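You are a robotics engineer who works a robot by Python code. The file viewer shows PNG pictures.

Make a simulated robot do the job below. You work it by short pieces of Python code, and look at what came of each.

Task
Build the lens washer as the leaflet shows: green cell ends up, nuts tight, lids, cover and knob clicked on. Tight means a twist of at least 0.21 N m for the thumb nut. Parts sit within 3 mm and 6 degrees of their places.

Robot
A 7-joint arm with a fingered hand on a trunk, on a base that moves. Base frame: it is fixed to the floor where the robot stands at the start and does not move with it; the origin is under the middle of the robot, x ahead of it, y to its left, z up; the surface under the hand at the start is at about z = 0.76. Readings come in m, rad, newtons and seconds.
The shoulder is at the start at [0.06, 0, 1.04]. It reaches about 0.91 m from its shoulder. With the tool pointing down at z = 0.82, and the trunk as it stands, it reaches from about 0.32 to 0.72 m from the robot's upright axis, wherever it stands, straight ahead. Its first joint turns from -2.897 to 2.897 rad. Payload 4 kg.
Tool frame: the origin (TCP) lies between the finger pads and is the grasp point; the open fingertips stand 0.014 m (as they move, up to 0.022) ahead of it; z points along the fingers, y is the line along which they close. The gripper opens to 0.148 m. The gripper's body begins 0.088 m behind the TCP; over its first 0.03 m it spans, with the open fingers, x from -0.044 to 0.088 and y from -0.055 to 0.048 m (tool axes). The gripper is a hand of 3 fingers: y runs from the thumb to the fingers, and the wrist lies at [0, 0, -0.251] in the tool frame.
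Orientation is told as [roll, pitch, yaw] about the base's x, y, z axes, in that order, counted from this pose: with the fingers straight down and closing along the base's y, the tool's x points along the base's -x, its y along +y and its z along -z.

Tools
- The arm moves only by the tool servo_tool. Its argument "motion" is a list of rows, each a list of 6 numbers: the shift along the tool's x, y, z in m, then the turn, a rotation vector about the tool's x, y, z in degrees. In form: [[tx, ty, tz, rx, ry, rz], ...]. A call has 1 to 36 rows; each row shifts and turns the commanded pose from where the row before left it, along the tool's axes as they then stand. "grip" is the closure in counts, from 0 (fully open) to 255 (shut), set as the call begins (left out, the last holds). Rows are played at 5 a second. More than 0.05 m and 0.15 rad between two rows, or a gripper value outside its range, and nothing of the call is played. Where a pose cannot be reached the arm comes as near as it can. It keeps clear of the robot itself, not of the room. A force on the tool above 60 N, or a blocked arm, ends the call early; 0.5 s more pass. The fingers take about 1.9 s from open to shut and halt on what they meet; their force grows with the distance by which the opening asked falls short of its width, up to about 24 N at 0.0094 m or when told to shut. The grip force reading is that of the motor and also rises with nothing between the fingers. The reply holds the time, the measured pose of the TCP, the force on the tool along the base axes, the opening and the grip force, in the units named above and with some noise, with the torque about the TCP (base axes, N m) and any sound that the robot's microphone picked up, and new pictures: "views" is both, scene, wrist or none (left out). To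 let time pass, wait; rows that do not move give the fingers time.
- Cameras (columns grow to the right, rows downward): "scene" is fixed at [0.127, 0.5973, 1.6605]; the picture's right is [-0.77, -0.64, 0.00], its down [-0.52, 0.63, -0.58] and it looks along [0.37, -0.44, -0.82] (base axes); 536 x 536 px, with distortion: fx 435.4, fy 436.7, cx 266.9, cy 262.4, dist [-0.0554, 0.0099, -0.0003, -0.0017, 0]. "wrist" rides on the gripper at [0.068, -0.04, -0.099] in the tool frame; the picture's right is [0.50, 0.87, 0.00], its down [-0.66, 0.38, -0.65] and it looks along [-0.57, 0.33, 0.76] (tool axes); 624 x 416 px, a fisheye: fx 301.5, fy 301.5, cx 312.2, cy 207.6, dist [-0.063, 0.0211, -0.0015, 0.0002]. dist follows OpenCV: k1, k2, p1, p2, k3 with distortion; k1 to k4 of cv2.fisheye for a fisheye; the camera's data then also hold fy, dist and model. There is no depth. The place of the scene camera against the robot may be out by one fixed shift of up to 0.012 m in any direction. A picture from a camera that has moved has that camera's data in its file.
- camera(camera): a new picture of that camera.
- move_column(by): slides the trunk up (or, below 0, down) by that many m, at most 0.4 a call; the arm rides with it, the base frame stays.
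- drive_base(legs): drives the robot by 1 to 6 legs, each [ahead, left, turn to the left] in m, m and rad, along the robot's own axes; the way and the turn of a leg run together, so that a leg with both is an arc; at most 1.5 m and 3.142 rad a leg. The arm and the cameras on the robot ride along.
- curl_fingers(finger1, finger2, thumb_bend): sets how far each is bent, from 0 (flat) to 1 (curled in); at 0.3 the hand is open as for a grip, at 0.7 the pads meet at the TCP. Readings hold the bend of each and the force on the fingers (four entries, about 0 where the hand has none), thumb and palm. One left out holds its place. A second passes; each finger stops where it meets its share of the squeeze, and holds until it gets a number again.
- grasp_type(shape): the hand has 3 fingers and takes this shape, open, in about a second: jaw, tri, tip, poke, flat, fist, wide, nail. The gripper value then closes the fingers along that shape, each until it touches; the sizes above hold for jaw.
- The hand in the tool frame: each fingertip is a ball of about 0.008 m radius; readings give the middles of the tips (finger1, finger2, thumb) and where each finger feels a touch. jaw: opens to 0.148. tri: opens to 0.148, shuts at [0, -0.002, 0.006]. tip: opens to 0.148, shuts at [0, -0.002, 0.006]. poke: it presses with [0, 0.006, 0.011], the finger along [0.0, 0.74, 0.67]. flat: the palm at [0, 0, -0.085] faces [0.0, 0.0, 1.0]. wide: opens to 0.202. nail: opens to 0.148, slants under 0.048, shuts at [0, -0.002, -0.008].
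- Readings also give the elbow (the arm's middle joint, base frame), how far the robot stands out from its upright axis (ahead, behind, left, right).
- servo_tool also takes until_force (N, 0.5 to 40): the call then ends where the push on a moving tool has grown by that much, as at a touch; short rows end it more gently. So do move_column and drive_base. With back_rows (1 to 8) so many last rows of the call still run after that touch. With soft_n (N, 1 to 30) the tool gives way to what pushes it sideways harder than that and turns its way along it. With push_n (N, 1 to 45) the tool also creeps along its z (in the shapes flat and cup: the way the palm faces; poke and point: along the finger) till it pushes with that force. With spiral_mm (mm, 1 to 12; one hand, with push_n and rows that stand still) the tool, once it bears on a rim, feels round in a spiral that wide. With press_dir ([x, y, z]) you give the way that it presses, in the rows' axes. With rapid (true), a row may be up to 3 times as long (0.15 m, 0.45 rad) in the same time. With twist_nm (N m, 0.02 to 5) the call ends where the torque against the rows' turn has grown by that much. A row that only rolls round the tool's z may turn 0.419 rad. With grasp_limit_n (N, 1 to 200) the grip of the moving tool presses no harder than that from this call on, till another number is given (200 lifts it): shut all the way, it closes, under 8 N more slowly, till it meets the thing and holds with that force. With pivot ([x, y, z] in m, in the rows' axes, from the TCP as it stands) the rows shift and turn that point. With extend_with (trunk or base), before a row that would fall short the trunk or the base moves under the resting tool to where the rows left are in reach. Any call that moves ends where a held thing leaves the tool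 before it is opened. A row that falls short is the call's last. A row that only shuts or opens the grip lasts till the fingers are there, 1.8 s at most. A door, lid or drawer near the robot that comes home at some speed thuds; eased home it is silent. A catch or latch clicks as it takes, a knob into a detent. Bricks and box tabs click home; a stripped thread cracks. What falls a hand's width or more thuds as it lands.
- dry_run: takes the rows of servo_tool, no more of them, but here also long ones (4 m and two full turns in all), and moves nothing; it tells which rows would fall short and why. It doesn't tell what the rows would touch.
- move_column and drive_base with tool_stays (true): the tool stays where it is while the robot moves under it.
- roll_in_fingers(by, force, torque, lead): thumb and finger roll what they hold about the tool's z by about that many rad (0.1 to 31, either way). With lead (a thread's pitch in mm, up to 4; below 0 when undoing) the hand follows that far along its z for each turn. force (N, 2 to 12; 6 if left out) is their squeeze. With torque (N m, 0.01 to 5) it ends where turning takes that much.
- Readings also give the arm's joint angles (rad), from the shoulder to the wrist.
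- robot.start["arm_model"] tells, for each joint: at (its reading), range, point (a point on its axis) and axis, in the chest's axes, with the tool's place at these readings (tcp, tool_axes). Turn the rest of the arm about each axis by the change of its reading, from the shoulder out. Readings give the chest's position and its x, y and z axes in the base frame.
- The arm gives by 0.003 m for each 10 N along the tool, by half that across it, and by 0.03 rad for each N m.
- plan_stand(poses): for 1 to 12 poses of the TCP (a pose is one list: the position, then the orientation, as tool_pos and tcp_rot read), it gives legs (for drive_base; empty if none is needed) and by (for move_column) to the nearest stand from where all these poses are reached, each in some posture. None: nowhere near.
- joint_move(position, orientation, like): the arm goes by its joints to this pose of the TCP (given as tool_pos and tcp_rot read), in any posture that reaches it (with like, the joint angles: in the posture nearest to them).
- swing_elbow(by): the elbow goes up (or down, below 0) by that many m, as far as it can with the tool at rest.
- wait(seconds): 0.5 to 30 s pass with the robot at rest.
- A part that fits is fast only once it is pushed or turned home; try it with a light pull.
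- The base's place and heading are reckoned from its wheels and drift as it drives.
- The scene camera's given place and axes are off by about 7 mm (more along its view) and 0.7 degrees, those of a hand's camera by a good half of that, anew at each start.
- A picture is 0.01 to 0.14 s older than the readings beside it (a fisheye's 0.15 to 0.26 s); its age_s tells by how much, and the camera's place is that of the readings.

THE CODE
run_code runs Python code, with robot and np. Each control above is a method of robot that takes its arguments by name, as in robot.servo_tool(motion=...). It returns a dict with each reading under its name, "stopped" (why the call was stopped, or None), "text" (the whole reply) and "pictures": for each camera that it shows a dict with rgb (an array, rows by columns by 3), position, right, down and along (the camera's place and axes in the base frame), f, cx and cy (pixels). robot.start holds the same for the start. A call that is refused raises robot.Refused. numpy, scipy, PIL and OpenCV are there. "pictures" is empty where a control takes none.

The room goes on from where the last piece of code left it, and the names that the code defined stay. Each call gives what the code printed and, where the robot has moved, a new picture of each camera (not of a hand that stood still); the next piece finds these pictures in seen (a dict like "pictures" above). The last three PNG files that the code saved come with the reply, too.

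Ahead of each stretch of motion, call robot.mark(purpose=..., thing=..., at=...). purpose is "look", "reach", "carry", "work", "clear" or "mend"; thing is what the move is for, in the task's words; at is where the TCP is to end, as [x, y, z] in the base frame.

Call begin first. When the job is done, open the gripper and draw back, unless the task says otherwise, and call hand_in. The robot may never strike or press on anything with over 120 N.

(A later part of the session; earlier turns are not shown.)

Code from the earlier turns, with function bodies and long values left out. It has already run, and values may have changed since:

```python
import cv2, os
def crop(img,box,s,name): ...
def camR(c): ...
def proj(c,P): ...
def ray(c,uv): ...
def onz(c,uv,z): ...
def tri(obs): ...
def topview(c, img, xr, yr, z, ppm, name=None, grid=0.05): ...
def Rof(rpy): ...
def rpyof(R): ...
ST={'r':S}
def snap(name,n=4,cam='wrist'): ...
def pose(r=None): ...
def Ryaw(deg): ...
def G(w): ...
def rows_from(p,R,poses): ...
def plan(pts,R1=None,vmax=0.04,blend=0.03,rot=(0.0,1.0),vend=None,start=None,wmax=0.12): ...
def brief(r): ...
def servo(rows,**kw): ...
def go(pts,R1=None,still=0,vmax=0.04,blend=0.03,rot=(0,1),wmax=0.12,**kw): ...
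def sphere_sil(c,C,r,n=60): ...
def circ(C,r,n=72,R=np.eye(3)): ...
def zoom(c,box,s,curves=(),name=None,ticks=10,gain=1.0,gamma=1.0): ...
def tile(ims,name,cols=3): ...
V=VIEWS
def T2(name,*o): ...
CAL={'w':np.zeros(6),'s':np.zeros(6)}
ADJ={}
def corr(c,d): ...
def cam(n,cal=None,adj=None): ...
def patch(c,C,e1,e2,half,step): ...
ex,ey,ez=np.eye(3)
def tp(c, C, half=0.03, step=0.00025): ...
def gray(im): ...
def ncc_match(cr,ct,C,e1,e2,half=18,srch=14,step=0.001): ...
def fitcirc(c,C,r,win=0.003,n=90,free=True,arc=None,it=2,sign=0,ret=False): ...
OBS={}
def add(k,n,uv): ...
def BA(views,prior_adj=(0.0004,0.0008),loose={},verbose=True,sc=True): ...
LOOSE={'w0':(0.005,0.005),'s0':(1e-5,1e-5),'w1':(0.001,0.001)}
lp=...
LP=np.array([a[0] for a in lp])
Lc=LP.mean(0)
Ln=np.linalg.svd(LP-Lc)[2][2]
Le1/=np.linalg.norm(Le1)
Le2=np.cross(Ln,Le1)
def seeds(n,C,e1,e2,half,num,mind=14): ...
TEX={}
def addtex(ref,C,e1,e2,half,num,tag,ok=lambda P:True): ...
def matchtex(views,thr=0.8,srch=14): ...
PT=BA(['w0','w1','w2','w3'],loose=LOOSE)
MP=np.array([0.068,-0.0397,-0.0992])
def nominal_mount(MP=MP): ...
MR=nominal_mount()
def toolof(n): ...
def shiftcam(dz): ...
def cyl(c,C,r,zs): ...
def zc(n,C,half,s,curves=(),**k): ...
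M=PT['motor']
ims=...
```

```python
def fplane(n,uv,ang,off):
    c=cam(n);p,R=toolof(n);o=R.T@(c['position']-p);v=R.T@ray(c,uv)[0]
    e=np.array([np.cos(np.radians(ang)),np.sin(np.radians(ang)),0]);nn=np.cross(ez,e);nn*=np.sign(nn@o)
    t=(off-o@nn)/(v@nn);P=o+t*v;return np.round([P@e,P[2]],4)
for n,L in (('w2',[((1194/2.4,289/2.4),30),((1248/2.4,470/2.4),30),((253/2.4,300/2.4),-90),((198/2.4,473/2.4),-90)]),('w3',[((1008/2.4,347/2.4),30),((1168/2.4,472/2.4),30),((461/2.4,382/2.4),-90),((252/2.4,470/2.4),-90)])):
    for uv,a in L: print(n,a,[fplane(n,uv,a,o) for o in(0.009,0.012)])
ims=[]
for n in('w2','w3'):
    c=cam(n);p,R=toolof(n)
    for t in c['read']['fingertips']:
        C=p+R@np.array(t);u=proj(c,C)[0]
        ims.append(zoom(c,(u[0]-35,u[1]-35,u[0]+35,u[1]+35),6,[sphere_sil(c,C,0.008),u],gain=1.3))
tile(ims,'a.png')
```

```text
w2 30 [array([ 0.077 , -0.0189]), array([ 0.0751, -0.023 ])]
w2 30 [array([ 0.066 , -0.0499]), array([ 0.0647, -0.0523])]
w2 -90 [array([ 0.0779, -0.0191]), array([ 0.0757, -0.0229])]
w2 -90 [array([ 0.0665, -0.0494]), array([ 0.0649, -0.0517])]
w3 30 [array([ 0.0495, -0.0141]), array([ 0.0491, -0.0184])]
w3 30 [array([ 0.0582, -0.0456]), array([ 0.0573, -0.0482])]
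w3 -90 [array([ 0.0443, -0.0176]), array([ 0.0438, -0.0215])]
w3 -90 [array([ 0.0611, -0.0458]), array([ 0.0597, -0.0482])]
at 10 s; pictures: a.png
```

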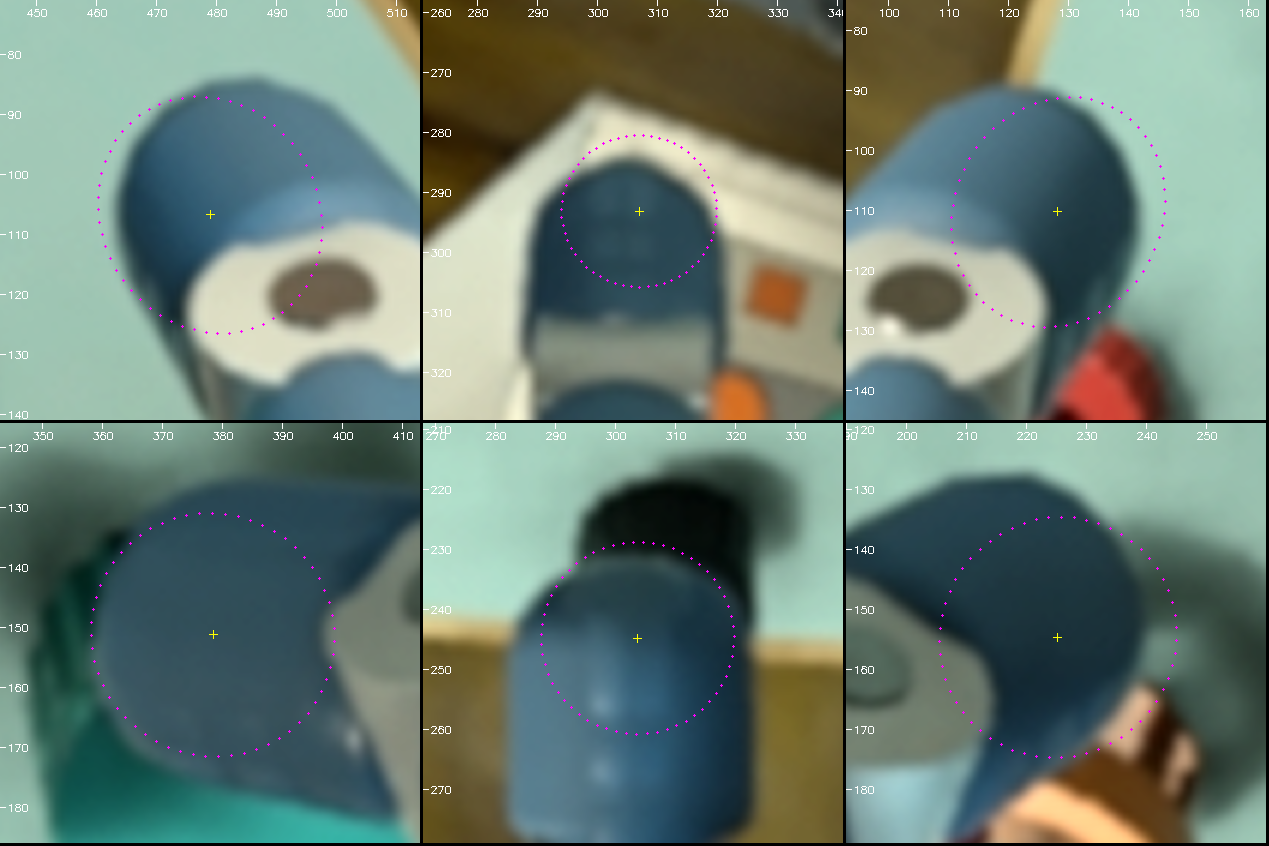

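```python
shiftcam(0.0015)
def here():
    c=corr(robot.camera(camera='wrist')['pictures']['wrist'],np.zeros(6));R=camR(c)@MR.T;return c['position']-R@MP,R
def go(pts,R1=None,still=0,vmax=0.04,blend=0.03,rot=(0,1),wmax=0.12,**kw):
    p,R=here();rows=rows_from(p,R,plan(pts,R1,vmax,blend,rot,wmax=wmax,start=(p,R)))+[[0]*6]*still
    return servo(rows,**kw)
def tipc(r=None):
    t=np.array((r or ST['r'])['fingertips']);A=np.c_[2*t[:,:2],np.ones(3)];x=np.linalg.solve(A,(t[:,:2]**2).sum(1))
    return np.array([x[0],x[1],t[:,2].mean()]),np.sqrt(x[2]+x[0]**2+x[1]**2)
def shut(lim=12,n=1,**kw):
    r=servo([[0]*6]*n,grip=255,grasp_limit_n=lim,**kw);print(r['fingertips'],r['finger forces'],tipc(r));return r
M=PT['motor'];print(M)
robot.mark(purpose='reach',thing='motor',at=[M[0],M[1],0.801])
r=go([[M[0],M[1],0.825],[M[0],M[1],0.801]],Ryaw(-120),grip=G(0.038),vmax=0.02)
c=snap('w4',4);print(toolof('w4')[0])
zc('w4',M,110,4,cyl(cam('w4'),M,0.011,[M[2],M[2]-0.010,M[2]-0.031]),name='a.png',ticks=20);
```

```text
[ 0.5085 -0.0185  0.8002]
t=11.1 p [ 0.5057 -0.0187  0.8012] rpy [   0.      0.06 -119.86] F [0.0, 0.4, 1.2] T [0.02, 0.0, 0.01] w 0.0364 ff 0.2 stop: None
   > joints allow a turn about the tool's z of: [3.84, -4.014]
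[ 0.5076 -0.0167  0.8014]
at 11 s; pictures: scene, wrist, a.png
```

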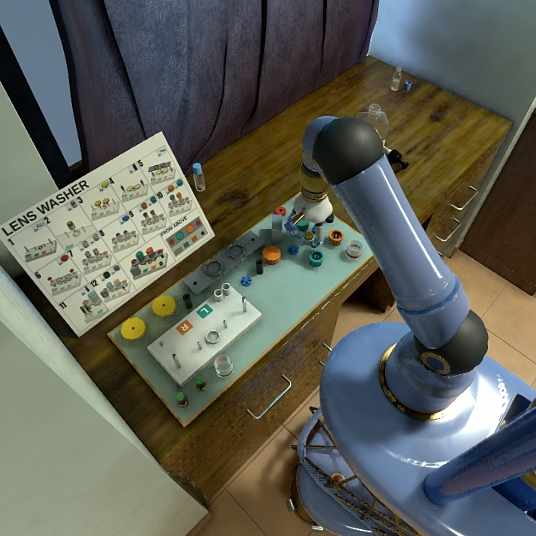

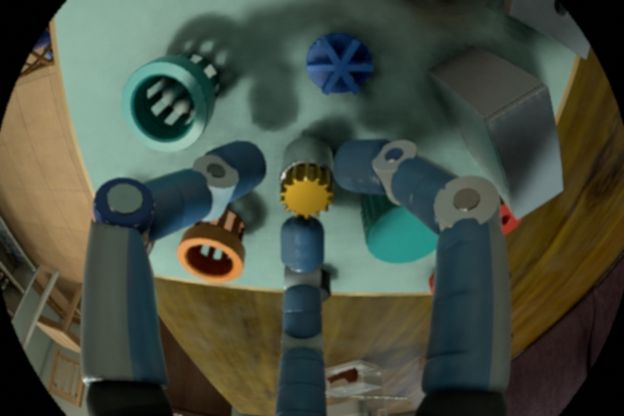

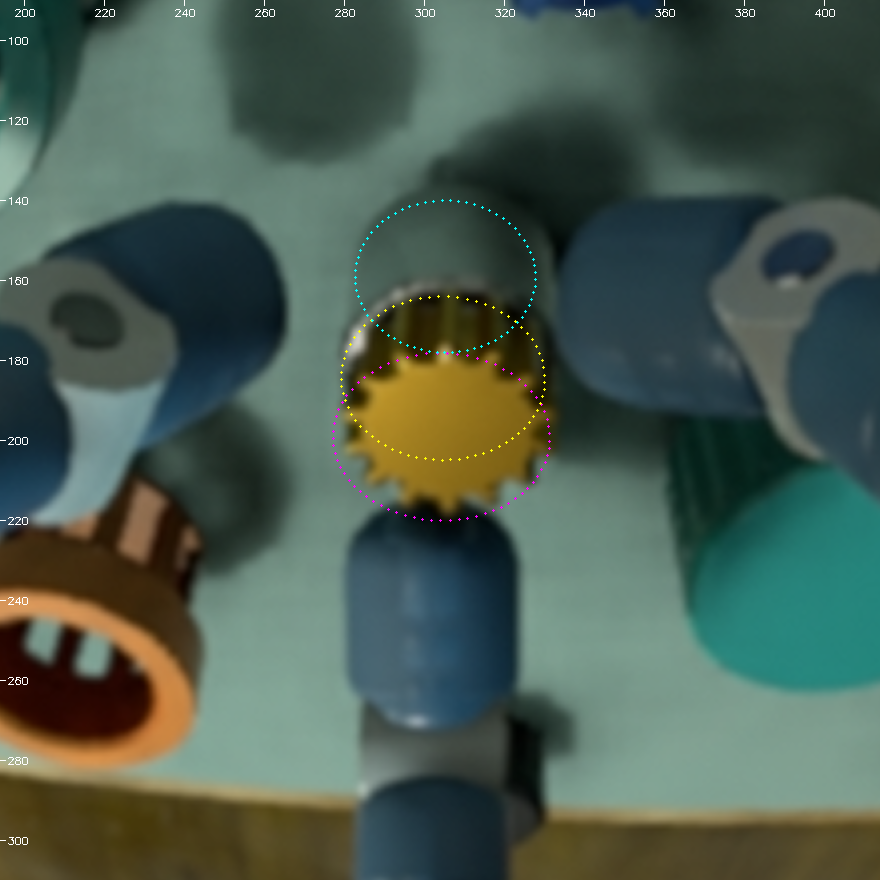

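```python
print(seen['wrist']['position'],V['w4']['position'],[robot.camera(camera='wrist')['pictures']['wrist']['position'] for i in range(3)])
print(ST['r']['chest position'],ST['r']['robot x, y, heading'],ST['r']['fingertips'])
r=shut(12,views='wrist');c=r['pictures']['wrist'];c=corr(c,np.zeros(6));R=camR(c)@MR.T;print(c['position']-R@MP, here()[0],r['chest position'])
c=snap('w5',4)
zc('w5',M,110,4,cyl(cam('w5'),M,0.011,[M[2],M[2]-0.010,M[2]-0.031]),name='a.png',ticks=20);
```

```text
[0.5071 0.0619 0.9007] [0.5071 0.0619 0.9007] [array([0.5071, 0.0619, 0.9007]), array([0.5071, 0.0619, 0.9007]), array([0.5071, 0.0619, 0.9007])]
[0.0401, 0.1747, 1.0408] [0.0385, 0.1713, -0.003] [[0.0213, 0.0115, 0.0051], [-0.0196, 0.0123, 0.0049], [0.0, -0.0246, 0.0053]]
t=12.8 p [ 0.5056 -0.0188  0.8014] rpy [   0.      0.06 -119.86] F [0.5, -1.2, 1.3] T [-0.01, 0.02, -0.05] w 0.0137 ff 9.1 stop: None
   > mean force: [0.09, -0.01, 0.47]
   > touch: [[0.0102, 0.0048, 0.0062], [-0.0075, 0.0052, 0.0071], [0.0009, -0.009, 0.0068]]
   > joints allow a turn about the tool's z of: [3.84, -4.014]
[[0.014, 0.0073, 0.0061], [-0.0123, 0.007, 0.0058], [-0.0006, -0.0145, 0.006]] [7.6, 8.1, 0.0, 0.1, 8.0, 0.0] (array([0.0009, 0.0003, 0.006 ]), np.float64(0.01484420210780444))
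[ 0.5075 -0.0168  0.8016] [ 0.5075 -0.0168  0.8016] [0.04, 0.1747, 1.0408]
at 13 s; pictures: scene, wrist, a.png
```

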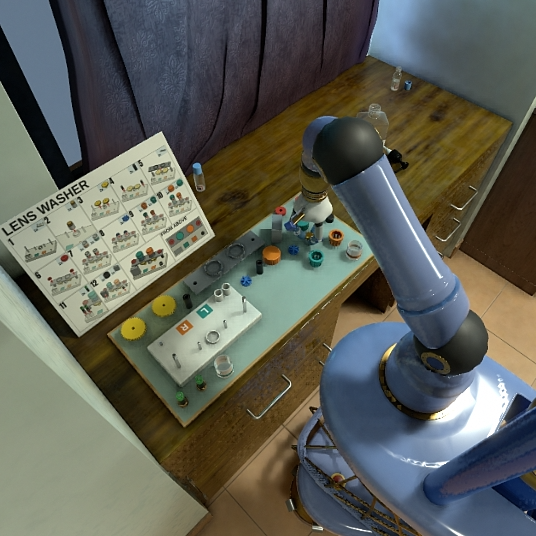

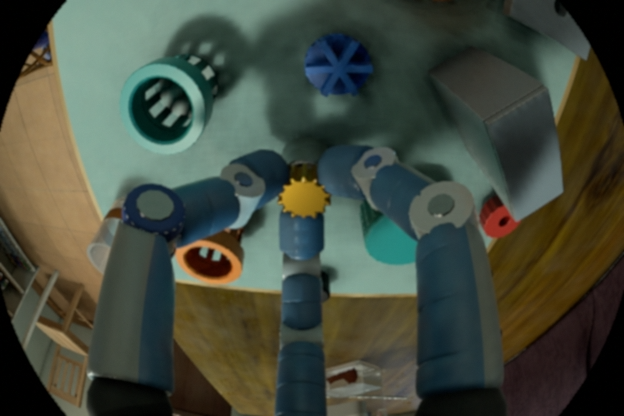

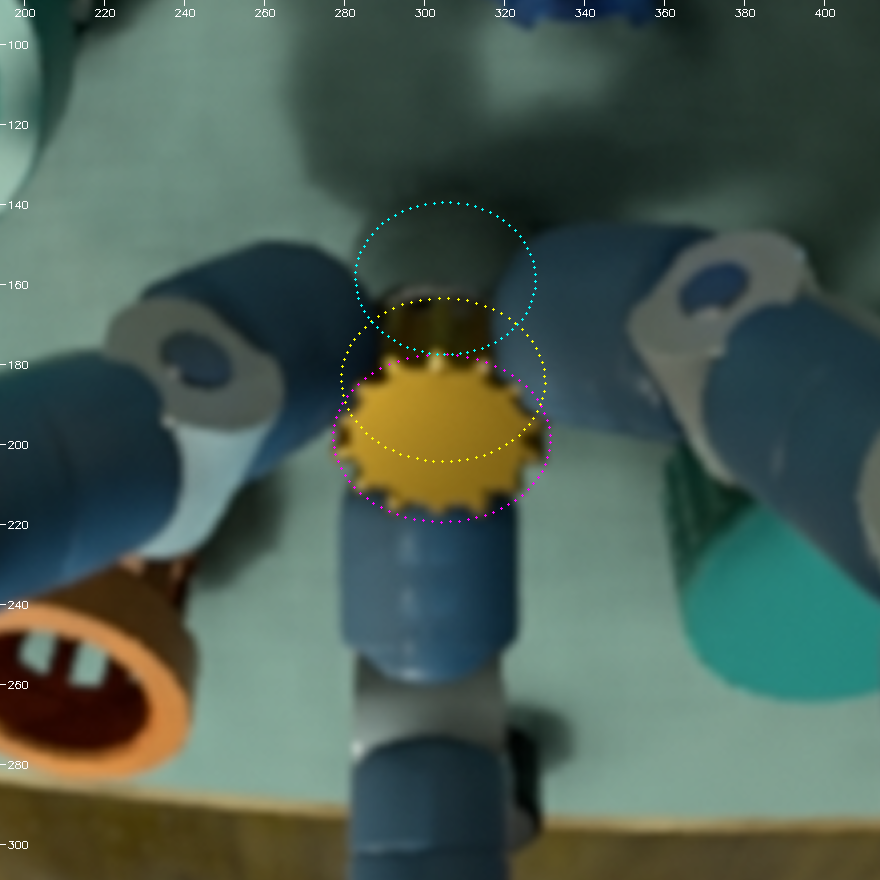

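```python
for k,uv in {'nut2':(300.4,199.3),'nut1':(280.8,210),'dh1':(252.7,239.2),'motor':(308.8,235),'imp1':(100+870/4.5-.4,180+312/4.5-.4),'tbask':(100+973/4.5-.4,180+344/4.5-.4),'obask':(100+1064/4.5-.4,180+248/4.5-.4)}.items(): add(k,'s0',uv)
for k,o in {'g1':[('s0',(163.6,304.8)),('w0',(420,290)),('w1',(875/2.4-.3,605/2.4-.3))],'g2':[('s0',(133,327.8)),('w0',(442.3,299.5)),('w1',(958/2.4-.3,646/2.4-.3))],'dh2':[('s0',(195,282.9)),('w0',(386.3,271.7)),('w1',(754/2.4-.3,537/2.4-.3)),('w2',(1024/2.4-.3,686/2.4-.3))]}.items():
    for n,uv in o: add(k,n,uv)
DZ=0.0065
_BA=BA
def BA(views,**k):
    shiftcam(-DZ)
    try: X=_BA(views,**k)
    finally: shiftcam(DZ)
    # keep the height gauge: scene camera follows the same shift
    return {a:b-[0,0,DZ] for a,b in X.items()}
_cam=cam
def cam(n,cal=None,adj=None):
    c=_cam(n,cal,adj)
    if cal is None and c['model']!='fisheye': c['position']=c['position']-[0,0,DZ]
    return c
LOOSE.update({'w1':(0.002,0.002),'w2':(0.001,0.001),'w3':(0.001,0.001),'w4':(0.001,0.001)})
VS=['w0','w1','w2','w3','s0']
PT=BA(VS,loose=LOOSE)
matchtex(['s0','w5'],srch=8)
for k,r0 in(('tbask',0.0142),('obask',0.0142)):
    C2,rr,inl=fitcirc(cam('w5'),PT[k],r0,0.002);print(k,(C2-PT[k])*1000,rr,inl);add(k,'w5',proj(cam('w5'),C2)[0])
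VS+=['w5']
PT=BA(VS,loose=LOOSE)
print({k:v for k,v in PT.items() if k not in TEX})
a=topview(cam('s0'),V['s0']['rgb'],(0.45,0.62),(0.2,0.5),0.787,4500,grid=0.025)
b=topview(cam('w1'),V['w1']['rgb'],(0.45,0.62),(0.2,0.5),0.787,4500,grid=0.025)
tile([a,b],'a.png',1)
```

```text
w [3.9883 1.0332 2.2781] [-0.4081  0.1392  0.4168] sd [0.9241 2.6733 2.9949] [0.1025 0.2464 0.278 ]
s [  8.8    -16.275   -7.2835] [ 0.3639 -0.9211 -0.048 ]
w0 68 med 0.07 0 [-0.94 -0.57  0.24] [-0.189 -0.02  -0.117]
w1 68 med 0.07 0 [-0.83  0.9  -1.41] [-0.01  -0.101 -0.107]
w2 54 med 0.06 0 [ 0.42 -0.46  0.69] [0.015 0.056 0.001]
w3 13 med 0.11 0 [ 0.07  0.32 -0.2 ] [-0.012 -0.028  0.037]
s0 10 med 1.59 10 [ 0. -0. -0.] [ 0. -0. -0.]
{'s0': 93, 'w5': 7}
tbask [-0.7995  0.3034  0.    ] 0.014259742135307384 0.9444444444444444
obask [-0.9688  0.2511  0.    ] 0.013801008012982355 0.4888888888888889
w [4.4129 1.2402 2.4794] [-0.4151  0.0979  0.4159] sd [0.7344 2.6154 2.9589] [0.0902 0.238  0.2706]
s [  8.907  -19.2726  -6.1171] [ 0.2007 -0.9336 -0.0972]
w0 68 med 0.08 0 [-0.98 -0.37  0.34] [-0.174  0.009 -0.13 ]
w1 103 med 0.06 0 [-0.96  0.71 -1.48] [-0.021 -0.071 -0.137]
w2 55 med 0.06 0 [ 0.48 -0.41  0.69] [ 0.017  0.064 -0.01 ]
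w3 15 med 0.18 0 [-0.31  0.14 -0.91] [ 0.001  0.008 -0.002]
s0 103 med 1.85 103 [ 0. -0. -0.] [ 0. -0. -0.]
w5 9 med 0.16 0 [0.06 0.03 0.12] [-0.008 -0.034  0.037]
{'motor': array([ 0.5083, -0.018 ,  0.7999]), 'imp1': array([0.5219, 0.0302, 0.7792]), 'nut1': array([ 0.6268, -0.048 ,  0.7856]), 'nut2': array([ 0.6105, -0.1142,  0.7847]), 'tbask': array([0.4555, 0.0237, 0.7985]), 'obask': array([ 0.4554, -0.0624,  0.7988]), 'cov1': array([0.5841, 0.0465, 0.8231]), 'dh1': array([0.617 , 0.0785, 0.7878]), 'g1': array([0.6399, 0.3619, 0.8027]), 'g2': array([0.6484, 0.4458, 0.8027]), 'dh2': array([0.6358, 0.2683, 0.7889])}
at 13 s; pictures: a.png
```

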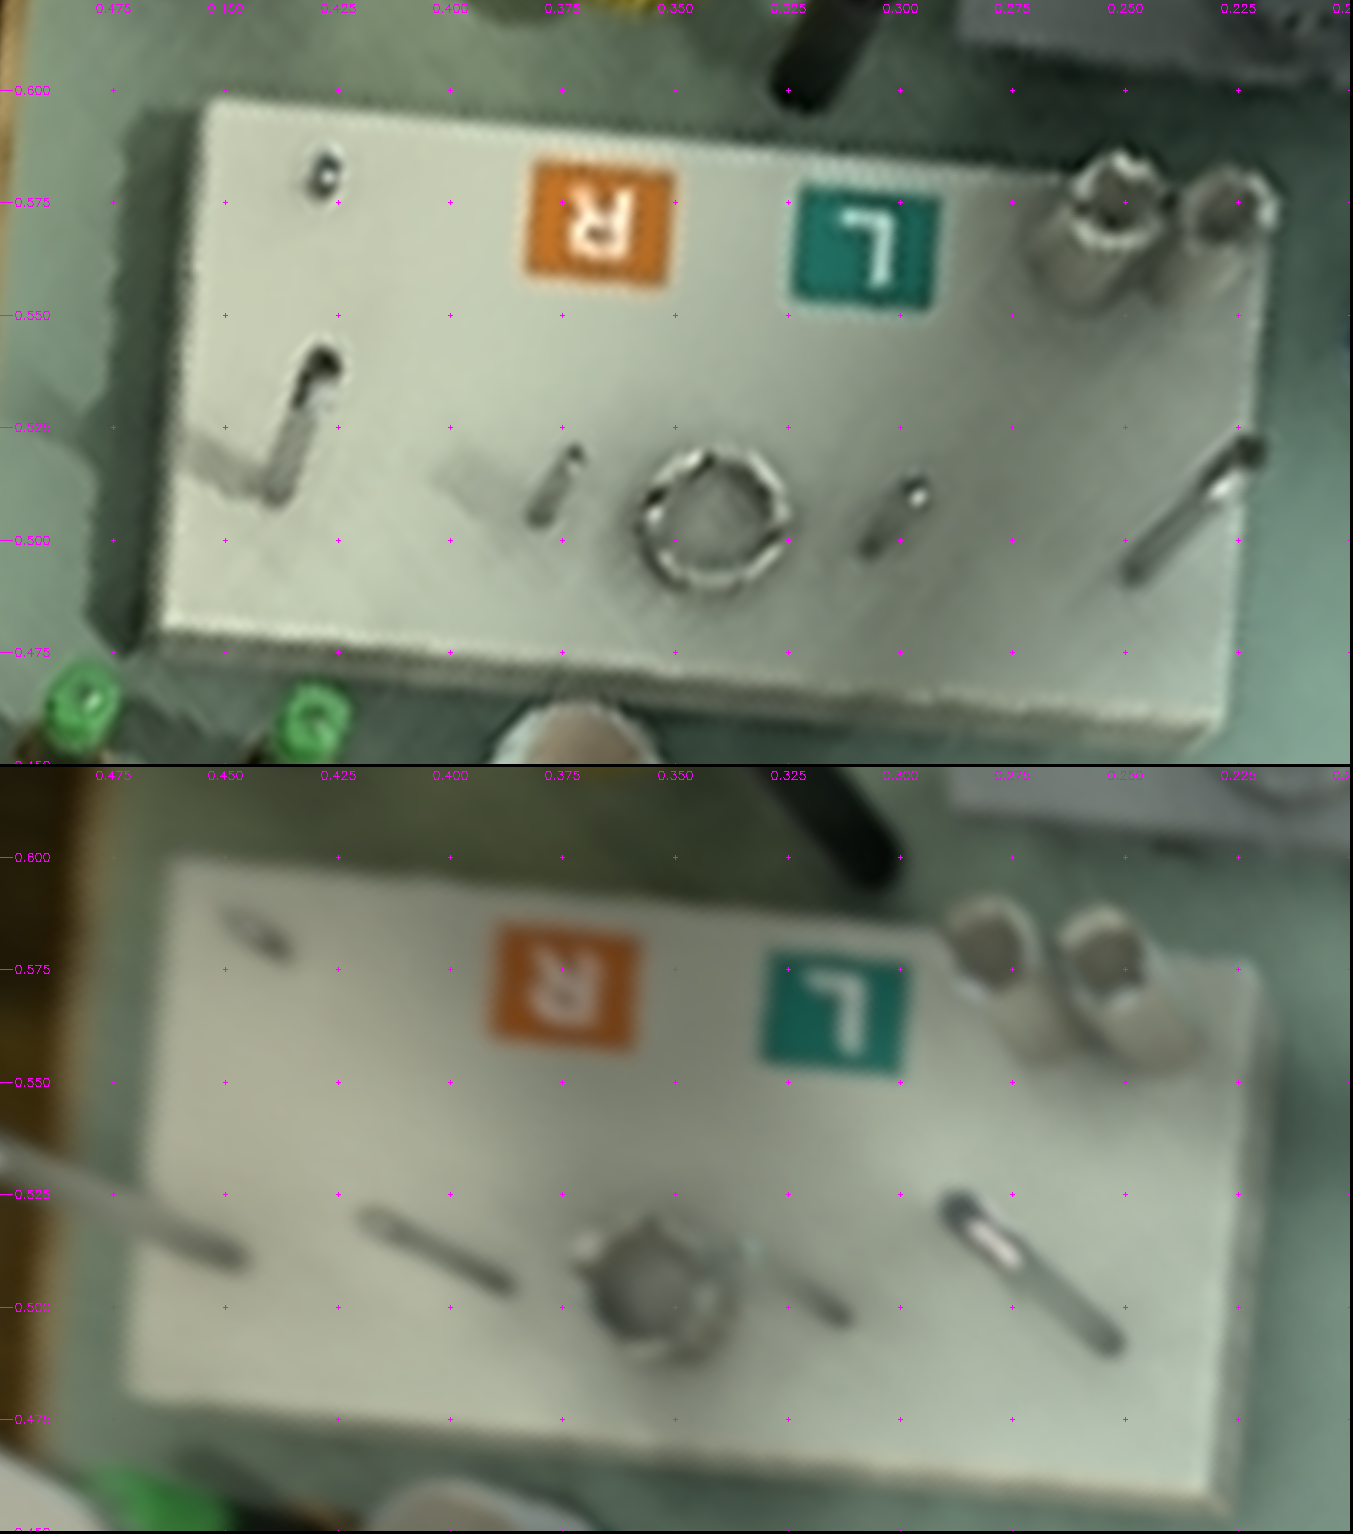

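```python
cam=_cam
CAL['s'][:3]+=camR(V['s0']).T@np.array([0,0,-DZ])
from scipy.optimize._numdiff import approx_derivative,group_columns
from scipy.sparse import csc_matrix,diags
from scipy.sparse.linalg import spsolve
WT={}
def BA(views,prior_adj=(0.0004,0.0008),loose=None,verbose=True):
    loose=LOOSE if loose is None else loose
    keys=[k for k,o in OBS.items() if sum(n in views for n in o)>=2]
    X0=np.array([tri([(cam(n),uv) for n,uv in OBS[k].items() if n in views])[0] for k in keys])
    idx={n:[i for i,k in enumerate(keys) if n in OBS[k]] for n in views};UV={n:np.array([OBS[keys[i]][n] for i in idx[n]]) for n in views}
    nv=len(views)
    def unpack(x): return {'w':x[:6],'s':x[6:12]},{n:x[12+6*i:18+6*i] for i,n in enumerate(views)},x[12+6*nv:].reshape(-1,3)
    def f(x):
        cal,adj,X=unpack(x);res=[]
        for n in views:
            if idx[n]:
                e=(proj(cam(n,cal,adj),X[idx[n]])-UV[n])/0.25; m=np.linalg.norm(e,axis=1,keepdims=True)+1e-9
                res.append((e*np.sqrt(4*np.log1p(m*m/4))/m).ravel())
        res+=[(MR@cal['w'][:3]-[0,0,DZ])/[0.004,0.004,0.0001],cal['w'][3:]/0.008,cal['s']/np.r_[[0.015]*3,[0.015]*3]]
        for n in views:
            a,b=loose.get(n,prior_adj);res.append(adj[n]/np.r_[[a]*3,[b]*3])
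        return np.concatenate(res)
    x0=np.r_[CAL['w'],CAL['s'],np.concatenate([ADJ.get(n,np.zeros(6)) for n in views]),X0.ravel()]
    m=len(f(x0));Sp=np.zeros((m,len(x0)),bool);row=0
    for j,n in enumerate(views):
        for i in idx[n]:
            Sp[row:row+2,:12]=1;Sp[row:row+2,12+6*j:18+6*j]=1;Sp[row:row+2,12+6*nv+3*i:15+6*nv+3*i]=1;row+=2
    for i in range(12+6*nv): Sp[row+i,i]=1
    Sp[row:row+3,:3]=1
    Ss=csc_matrix(Sp);gr=group_columns(Ss);x=x0;lam=1e-4;r=f(x)
    for it in range(80):
        J=approx_derivative(f,x,method='2-point',abs_step=1e-7,sparsity=(Ss,gr));H=(J.T@J).tocsc()
        while lam<1e3:
            xn=x-spsolve(H+lam*diags(H.diagonal()+1e-6),J.T@r);rn=f(xn)
            if rn@rn<r@r: break
            lam*=5
        else: break
        dd=r@r-rn@rn;x,r=xn,rn;lam/=8
        if dd<1e-3 and lam<1e-6: break
    cal,adj,X=unpack(x);CAL.update(cal);ADJ.update(adj)
    if verbose:
        print('w tool',(MR@cal['w'][:3]*1000).round(2),np.degrees(cal['w'][3:]).round(3),'s',(cal['s'][:3]*1000).round(1),np.degrees(cal['s'][3:]).round(2))
        for n in views:
            if idx[n]:
                e=np.linalg.norm(proj(cam(n),X[idx[n]])-UV[n],axis=1);print(n,len(e),'med %.2f'%np.median(e),(e>1).sum(),(camR(V[n])@adj[n][:3]*1000).round(2),np.degrees(camR(V[n])@adj[n][3:]).round(3))
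    PT.update(dict(zip(keys,X)))
def tv(n,u,v,off=0): return proj(cam(n),[0.62-(v-off)/4500,0.5-u/4500,0.787])[0]
for k,a,b in [('postL',(1247,451),(958,1210)),('axL',(918,492),(748,1245)),('axR',(576,455),(372,1218)),('shaft',(326,168),(233,919)),('tubeA',(1117,201),(990,945)),('tubeB',(1225,210),(1103,955)),('sock',(716,514),(644,1279)),('labR',(600,223),(564,986)),('labL',(866,247),(836,1012)),('postLf',(1132,574),(1109,1343)),('postRf',(275,494),(236,1258)),('axLf',(869,548),(840,1316)),('axRf',(541,517),(505,1284))]:
    add(k,'s0',tv('s0',*a));add(k,'w1',tv('w1',*b,off=768))
add('postR','s0',tv('s0',322,362));add('postR','w1',(1116/2.4-.3,578/2.4-.3))
BA(VS)
def show(): 
    for k,v in PT.items():
        if k not in TEX: print(k,v,end='; ')
    print()
show()
```

```text
w tool [0.22 5.25 6.5 ] [-0.409  0.061  0.38 ] s [  7.7 -15.1  -3.7] [ 0.23 -0.88 -0.13]
w0 68 med 0.08 0 [ 0.28 -1.05 -0.49] [ 0.026 -0.199  0.129]
w1 117 med 0.06 0 [-0.08 -0.81  1.59] [-0.119 -0.093  0.083]
w2 55 med 0.06 0 [-0.07  0.44 -0.89] [0.029 0.037 0.063]
w3 15 med 0.14 1 [-0.26  0.41  0.9 ] [0.006 0.002 0.008]
s0 117 med 0.05 0 [ 0. -0.  0.] [ 0. -0.  0.]
w5 9 med 0.16 0 [ 0.06 -0.09 -0.07] [-0.011 -0.002 -0.065]
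motor [ 0.5083 -0.0179  0.8002]; imp1 [0.522  0.0302 0.7797]; nut1 [ 0.627  -0.0481  0.7862]; nut2 [ 0.6108 -0.1145  0.7855]; tbask [0.4554 0.0237 0.7992]; obask [ 0.4553 -0.0626  0.7996]; cov1 [0.5841 0.0467 0.8239]; dh1 [0.6173 0.0787 0.7883]; g1 [0.6401 0.3627 0.8029]; g2 [0.6486 0.4469 0.8029]; dh2 [0.6361 0.2689 0.7892]; postL [0.4895 0.2509 0.8545]; axL [0.4967 0.3085 0.8246]; axR [0.5019 0.3819 0.8252]; shaft [0.5747 0.4314 0.804 ]; tubeA [0.5598 0.2641 0.8187]; tubeB [0.5575 0.2411 0.8193]; sock [0.4996 0.3458 0.8026]; labR [0.5669 0.3693 0.7947]; labL [0.5616 0.3105 0.7943]; postLf [0.4898 0.2513 0.7935]; postRf [0.5076 0.441  0.7942]; axLf [0.4954 0.3097 0.794 ]; axRf [0.5021 0.3823 0.7945]; postR [0.5088 0.441  0.8535];
at 13 s; pictures: none, as the robot has not moved
```

```python
robot.mark(purpose='carry',thing='motor',at=[0.499,0.346,0.825])
p,R=here()
r=go([[p[0],p[1],0.905],[0.499,0.315,0.905]],Ryaw(-60),rot=(0.1,0.95),still=2,blend=0.05,vmax=0.045)
print(r['fingertips'],here()[0])
c=snap('w6',6);crop(c['rgb'],(0,0,624,416),2.4,'a.png')
```

```text
t=16.5 p [0.4971 0.3129 0.9049] rpy [ -0.06  -0.23 -60.1 ] F [0.3, -0.1, -0.8] T [-0.01, -0.01, 0.0] w 0.0136 ff 11.9 stop: None
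   > mean force: [0.37, -0.04, 0.09]
   > touch: [[0.0099, 0.0065, 0.0056], [-0.0081, 0.0047, 0.0066], [0.002, -0.0085, 0.0053]]
   > joints allow a turn about the tool's z of: [4.014, -3.665]
[[0.014, 0.0073, 0.0061], [-0.0116, 0.0068, 0.0059], [-0.0005, -0.0128, 0.005]] [0.4968 0.3135 0.9043]
at 17 s; pictures: scene, wrist, a.png
```

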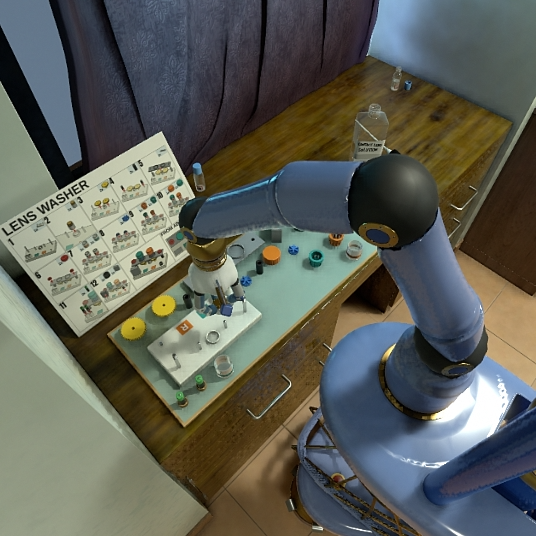

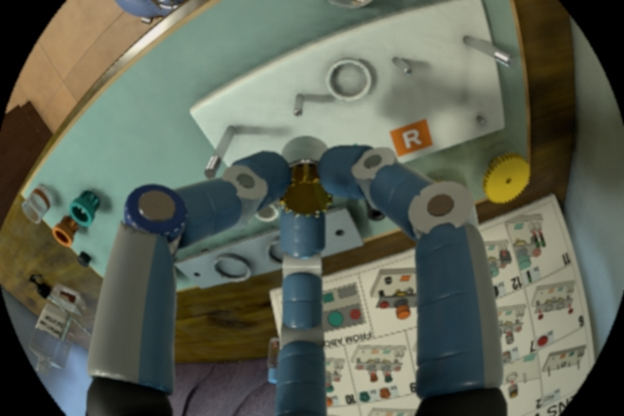

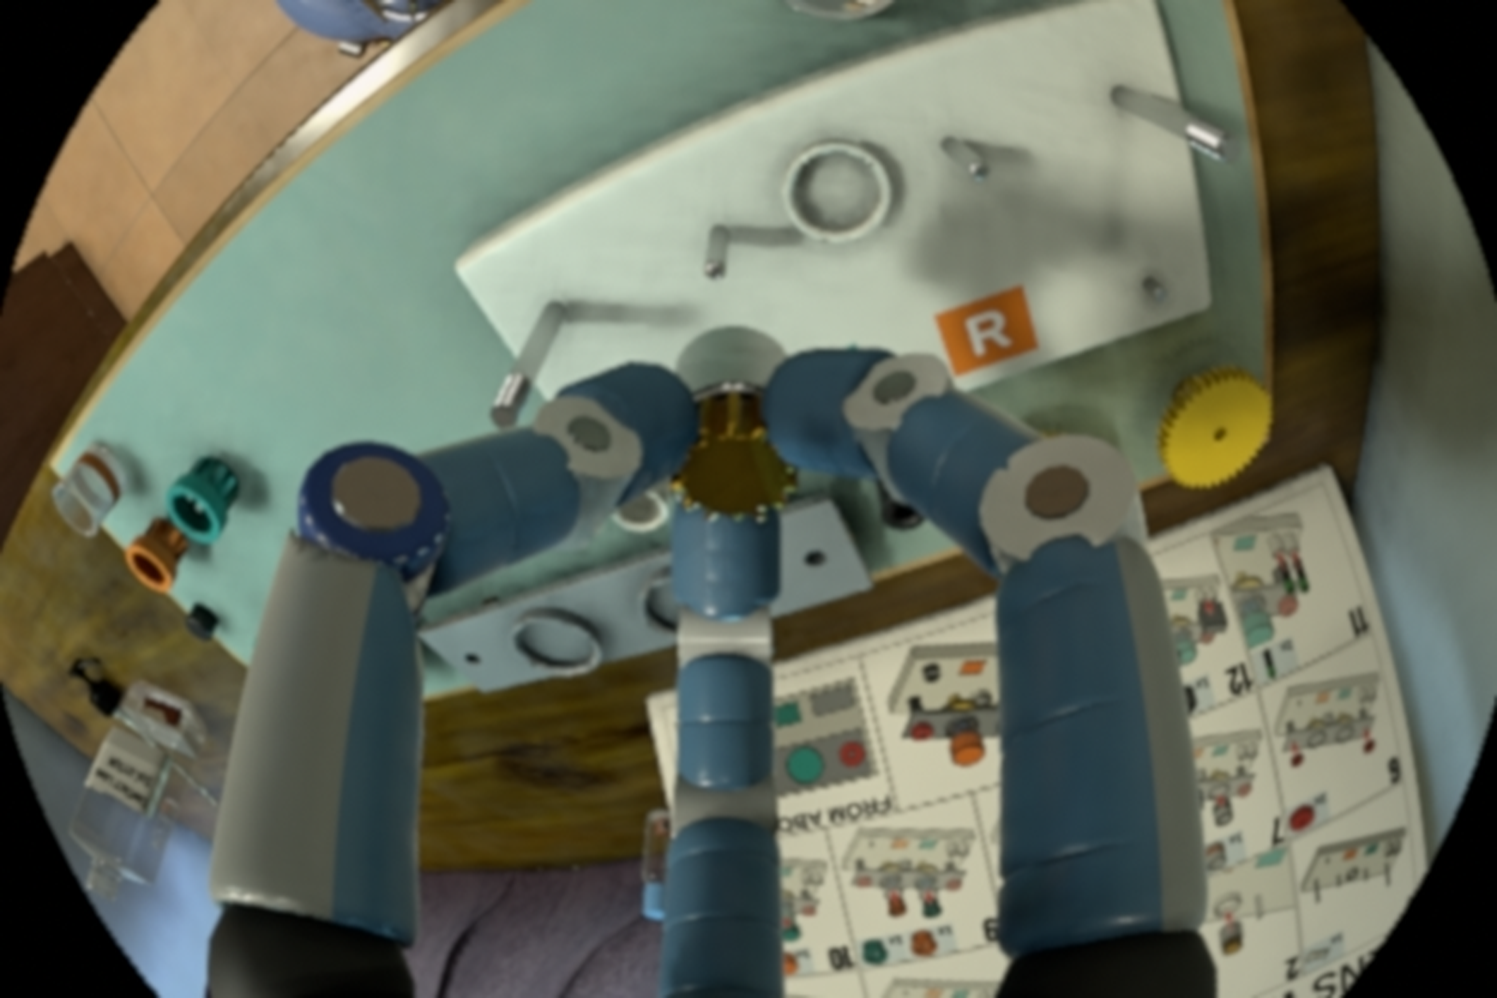

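```python
def px(u,v,s=2.4): return np.array([u,v])/s
addtex('w6',Lc,Le1,Le2,220,200,'M',lambda P:0.78<P[2]<1.0 and 0.14<P[1]<0.54)
TEX['tR']=('w6',np.array(PT['labR']),ex,ey)
matchtex(['w6','w1','w2','s0','w0'],srch=6)
c=cam('w6')
for k,r0 in(('sock',0.0128),):
    C2,rr,inl=fitcirc(c,PT[k],r0,0.002);print(k,(C2-PT[k])*1000,rr,inl)
    C2,rr,inl=fitcirc(c,PT[k],0.0155,0.0015);print(k,(C2-PT[k])*1000,rr,inl)
VS+=['w6'];BA(VS)
ks=['sock','axL','axR','postL','postR','shaft','g2','dh2','dh1']
tile([zc('w6',PT[k],25 if k=='sock' else 12,8 if k=='sock' else 16,[proj(cam('w6'),PT[k])],ticks=5) for k in ks],'a.png',3)
```

```text
{'w6': 45, 'w1': 37, 'w2': 42, 's0': 107, 'w0': 59}
sock [-0.8183  1.1129  0.    ] 0.011861066136991314 0.43333333333333335
sock [-0.494  -0.2362  0.    ] 0.01617343694217778 0.5
w tool [-0.12  4.75  6.5 ] [-0.401  0.394 -0.047] s [ 11.4 -13.5  -5.9] [ 0.25 -1.04 -0.6 ]
w0 70 med 0.07 0 [ 0.61 -2.02 -0.51] [ 0.02  -0.142  0.124]
w1 150 med 0.06 0 [-1.41 -1.17  1.69] [-0.145 -0.025  0.081]
w2 60 med 0.07 0 [-0.24  0.47 -1.31] [0.013 0.05  0.056]
w3 17 med 0.11 1 [-0.23  0.48  0.75] [ 0.009  0.01  -0.003]
s0 131 med 0.05 0 [-0. -0.  0.] [ 0. -0.  0.]
w5 9 med 0.17 0 [-0.   -0.03 -0.2 ] [-0.008 -0.001 -0.077]
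w6 77 med 0.05 0 [ 0.13 -0.05  0.22] [-0.008 -0.03   0.03 ]
at 17 s; pictures: a.png
```

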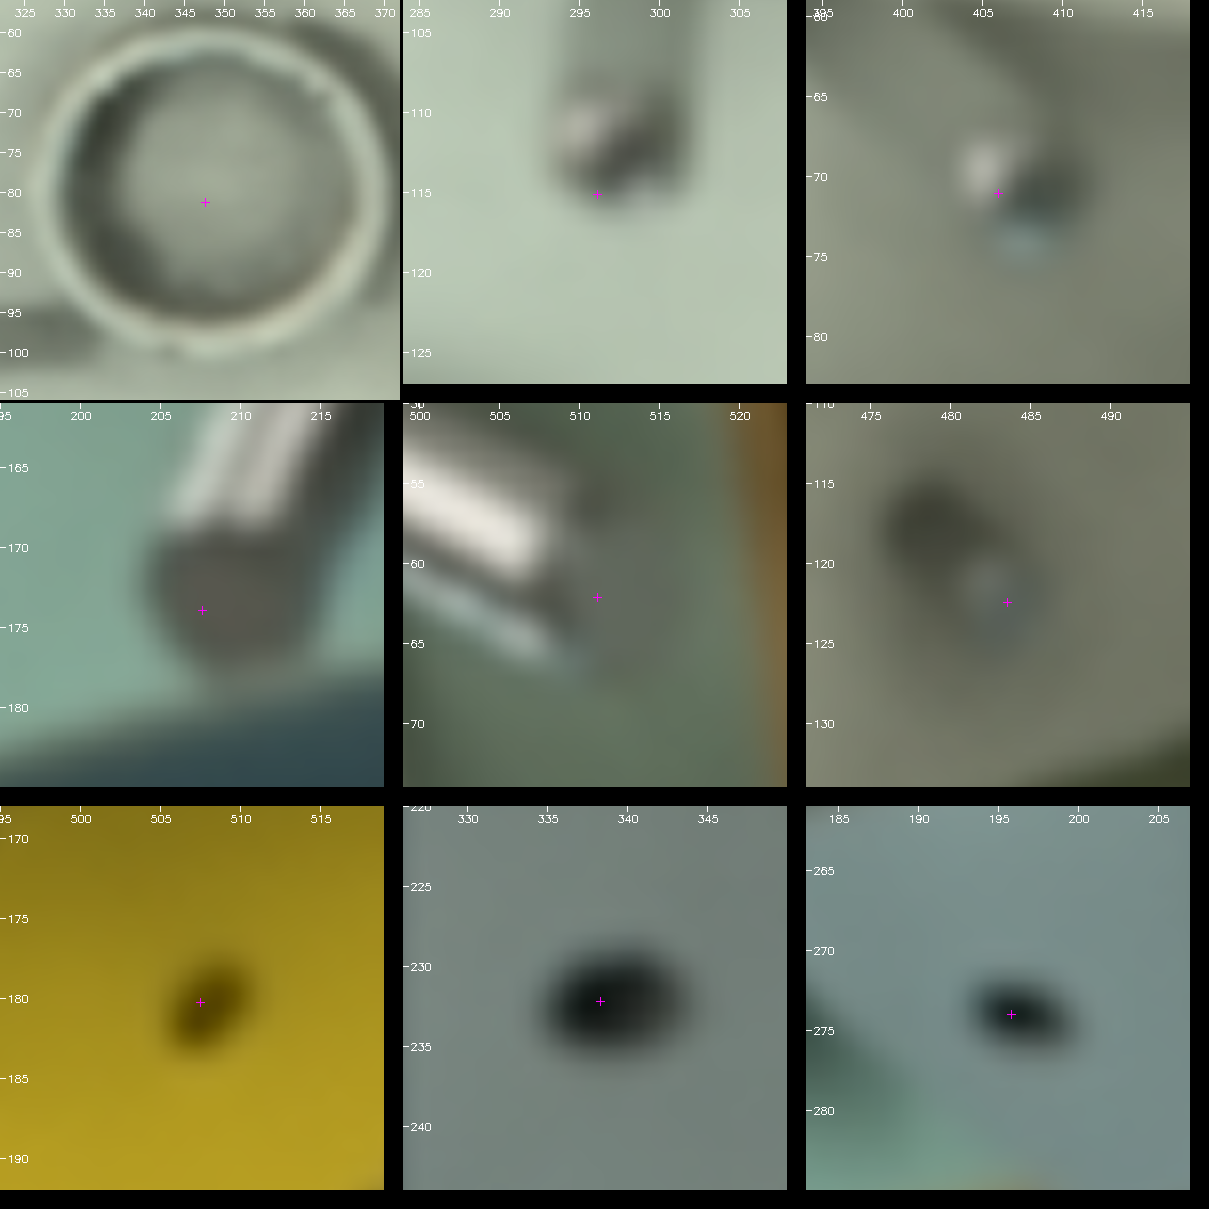

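```python
for k,uv in {'sock':(348.3,80.0),'axL':(297.5,112.3),'axR':(407.4,71.4),'postL':(209.3,173.4),'postR':(512.2,62.4),'shaft':(483.4,122.8),'g2':(508.0,180.4),'dh2':(339.2,232.1),'dh1':(196.5,274.0)}.items(): add(k,'w6',uv)
BA(VS);show()
Sk=PT['sock']
r=go([[Sk[0],Sk[1],0.875],[Sk[0],Sk[1],0.842]],Ryaw(-35.6),still=2,vmax=0.025,rot=(0,0.7))
print(r['fingertips'],here()[0])
c=snap('w7',6)
matchtex(['w7'],srch=6);VS+=['w7'];BA(VS)
p,R=toolof('w7');c=cam('w7')
zoom(c,(220,70,400,240),6,cyl(c,PT['sock'],0.0135,[PT['sock'][2]])+cyl(c,PT['sock'],0.016,[PT['sock'][2]])+cyl(c,p,0.0115,[p[2]-0.001,p[2]-0.032]),name='a.png');print(p,PT['sock'])
```

```text
w tool [-0.17  4.72  6.5 ] [-0.394  0.396 -0.035] s [ 10.4 -11.6  -6.2] [ 0.34 -1.   -0.52]
w0 70 med 0.07 0 [ 0.5  -1.95 -0.4 ] [ 0.019 -0.144  0.106]
w1 150 med 0.06 1 [-1.3  -0.96  1.99] [-0.147  0.002  0.058]
w2 60 med 0.07 0 [-0.29  0.51 -1.29] [0.011 0.046 0.042]
w3 17 med 0.09 1 [-0.2   0.5   0.71] [ 0.008  0.01  -0.011]
s0 131 med 0.06 0 [-0. -0.  0.] [ 0. -0.  0.]
w5 9 med 0.16 0 [ 0.01 -0.02 -0.26] [-0.008 -0.001 -0.081]
w6 86 med 0.05 0 [ 0.13 -0.08  0.27] [-0.008 -0.032  0.053]
motor [ 0.5084 -0.0179  0.7998]; imp1 [0.5215 0.0303 0.7794]; nut1 [ 0.6272 -0.047   0.786 ]; nut2 [ 0.6117 -0.1136  0.7852]; tbask [0.4549 0.0233 0.799 ]; obask [ 0.4557 -0.0631  0.7994]; cov1 [0.5838 0.0475 0.8232]; dh1 [0.6171 0.08   0.7872]; g1 [0.6373 0.3649 0.8017]; g2 [0.6452 0.4495 0.8018]; dh2 [0.6345 0.2711 0.7878]; postL [0.4878 0.2519 0.853 ]; axL [0.4932 0.3103 0.8221]; axR [0.4991 0.3834 0.8239]; shaft [0.5712 0.4328 0.8029]; tubeA [0.5578 0.2654 0.8175]; tubeB [0.5557 0.2424 0.8181]; sock [0.4961 0.3471 0.8011]; labR [0.5639 0.371  0.7935]; labL [0.5592 0.3119 0.793 ]; postLf [0.4877 0.252  0.7921]; postRf [0.5039 0.4424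 0.793 ]; axLf [0.4928 0.3106 0.7927]; axRf [0.4989 0.3835 0.7932]; postR [0.5052 0.4427 0.8525]; 
t=18.6 p [0.4985 0.3458 0.8429] rpy [  0.29   0.11 -35.52] F [0.5, 0.0, -0.7] T [0.01, -0.05, 0.0] w 0.0138 ff 12.2 stop: None
   > mean force: [0.43, 0.06, -0.35]
   > touch: [[0.0101, 0.0052, 0.0069], [-0.008, 0.005, 0.006], [0.0013, -0.0081, 0.0058]]
   > joints allow a turn about the tool's z of: [4.363, -3.316]
[[0.014, 0.0073, 0.0061], [-0.0116, 0.0068, 0.0059], [-0.0005, -0.0128, 0.005]] [0.4979 0.3474 0.8423]
{'w7': 39}
w tool [-0.07  4.97  6.5 ] [-0.401  0.343 -0.077] s [  9.6 -11.   -6.7] [ 0.36 -0.96 -0.55]
w0 70 med 0.06 0 [ 0.65 -2.1  -0.52] [ 0.021 -0.097  0.105]
w1 150 med 0.06 1 [-1.11 -1.02  1.78] [-0.144  0.055  0.061]
w2 60 med 0.07 0 [-0.18  0.34 -1.67] [0.009 0.068 0.033]
w3 17 med 0.10 1 [-0.18  0.44  0.66] [ 0.008  0.007 -0.014]
s0 131 med 0.05 0 [-0. -0.  0.] [ 0. -0.  0.]
w5 9 med 0.16 0 [-0.01 -0.05 -0.34] [-0.008 -0.004 -0.087]
w6 87 med 0.07 0 [ 0.11 -0.   -0.07] [ 0.005 -0.014  0.061]
w7 39 med 0.07 0 [ 0.   -0.01  0.49] [-0.023 -0.04   0.004]
[0.4979 0.3473 0.8428] [0.4962 0.3473 0.8004]
at 19 s; pictures: scene, wrist, a.png
```

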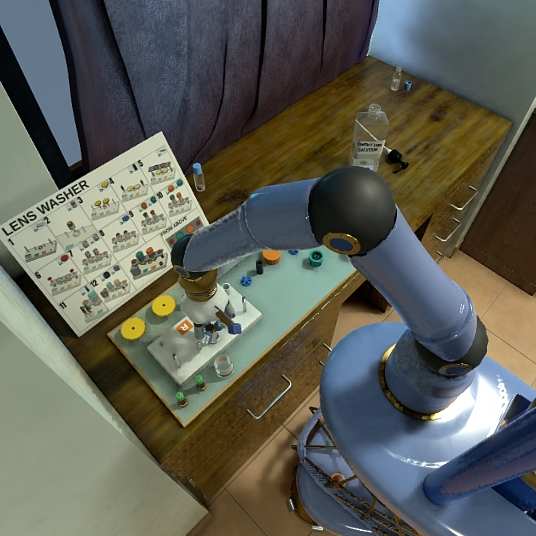

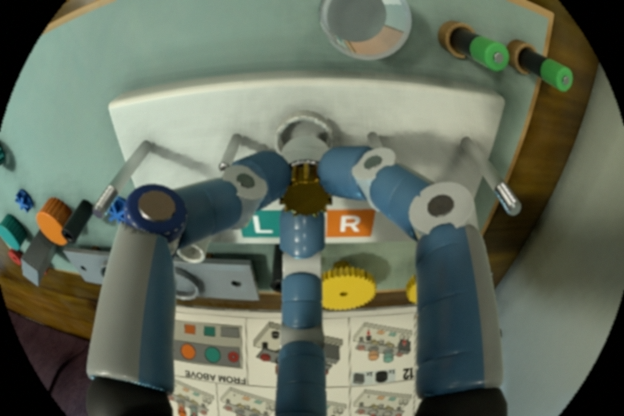

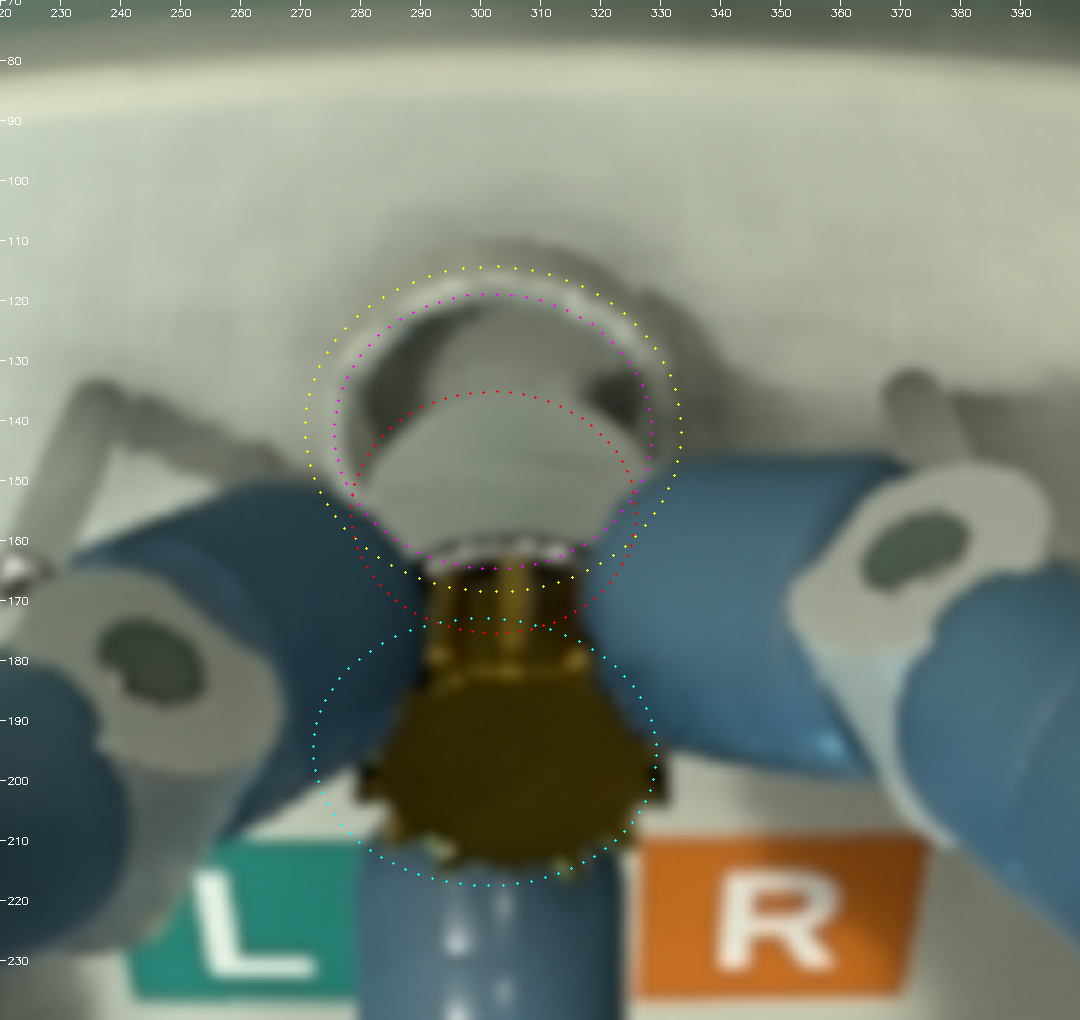

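```python
def steps(ds,R=None,rots=None):
    """rows from base-frame displacements"""
    if R is None: R=here()[1]
    return [[float(x) for x in R.T@np.array(d,float)]+[0,0,0] for d in ds]
def lower(dxy,fast,slow,f=4,fs=0.004,ss=0.0015,**kw):
    n=max(1,int(np.ceil(fast/fs)));ds=[[0,0,-fast/n] for i in range(n)];ds[0][0],ds[0][1]=dxy
    m=int(np.ceil(slow/ss));ds+=[[0,0,-slow/m]]*m if m else []
    r=servo(steps(ds),until_force=f,**kw);print('here',here()[0],r['fingertips']);return r
r=lower((-0.0019,0.0),0.014,0.008,f=4)
c=snap('t',4);p,R=toolof('t');c=cam('t')
zoom(c,(220,70,400,240),5,cyl(c,PT['sock'],0.016,[PT['sock'][2]])+cyl(c,PT['sock'],0.0105,[0.7925+0.031]),name='a.png');
```

```text
t=20.3 p [0.4954 0.3443 0.8296] rpy [  0.29   0.11 -35.52] F [1.0, 0.3, 0.2] T [0.02, -0.04, 0.01] w 0.0141 ff 11.7 stop: stopped in row 6: the force on the tool changed by as much as was asked; the commanded pose now lies on the row's line, as far along as the tool got
   > touch: [[0.0098, 0.006, 0.0053], [-0.0078, 0.0053, 0.0066], [-0.0002, -0.008, 0.0057]]
   > joints allow a turn about the tool's z of: [4.363, -3.316]
   > stopped in row 6: the force on the tool changed by as much as was asked; the commanded pose now lies on the row's line, as far along as the tool got
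here [0.4975 0.3444 0.8298] [[0.014, 0.0073, 0.0061], [-0.0131, 0.0066, 0.006], [-0.0005, -0.0128, 0.005]]
at 20 s; pictures: scene, wrist, a.png
```

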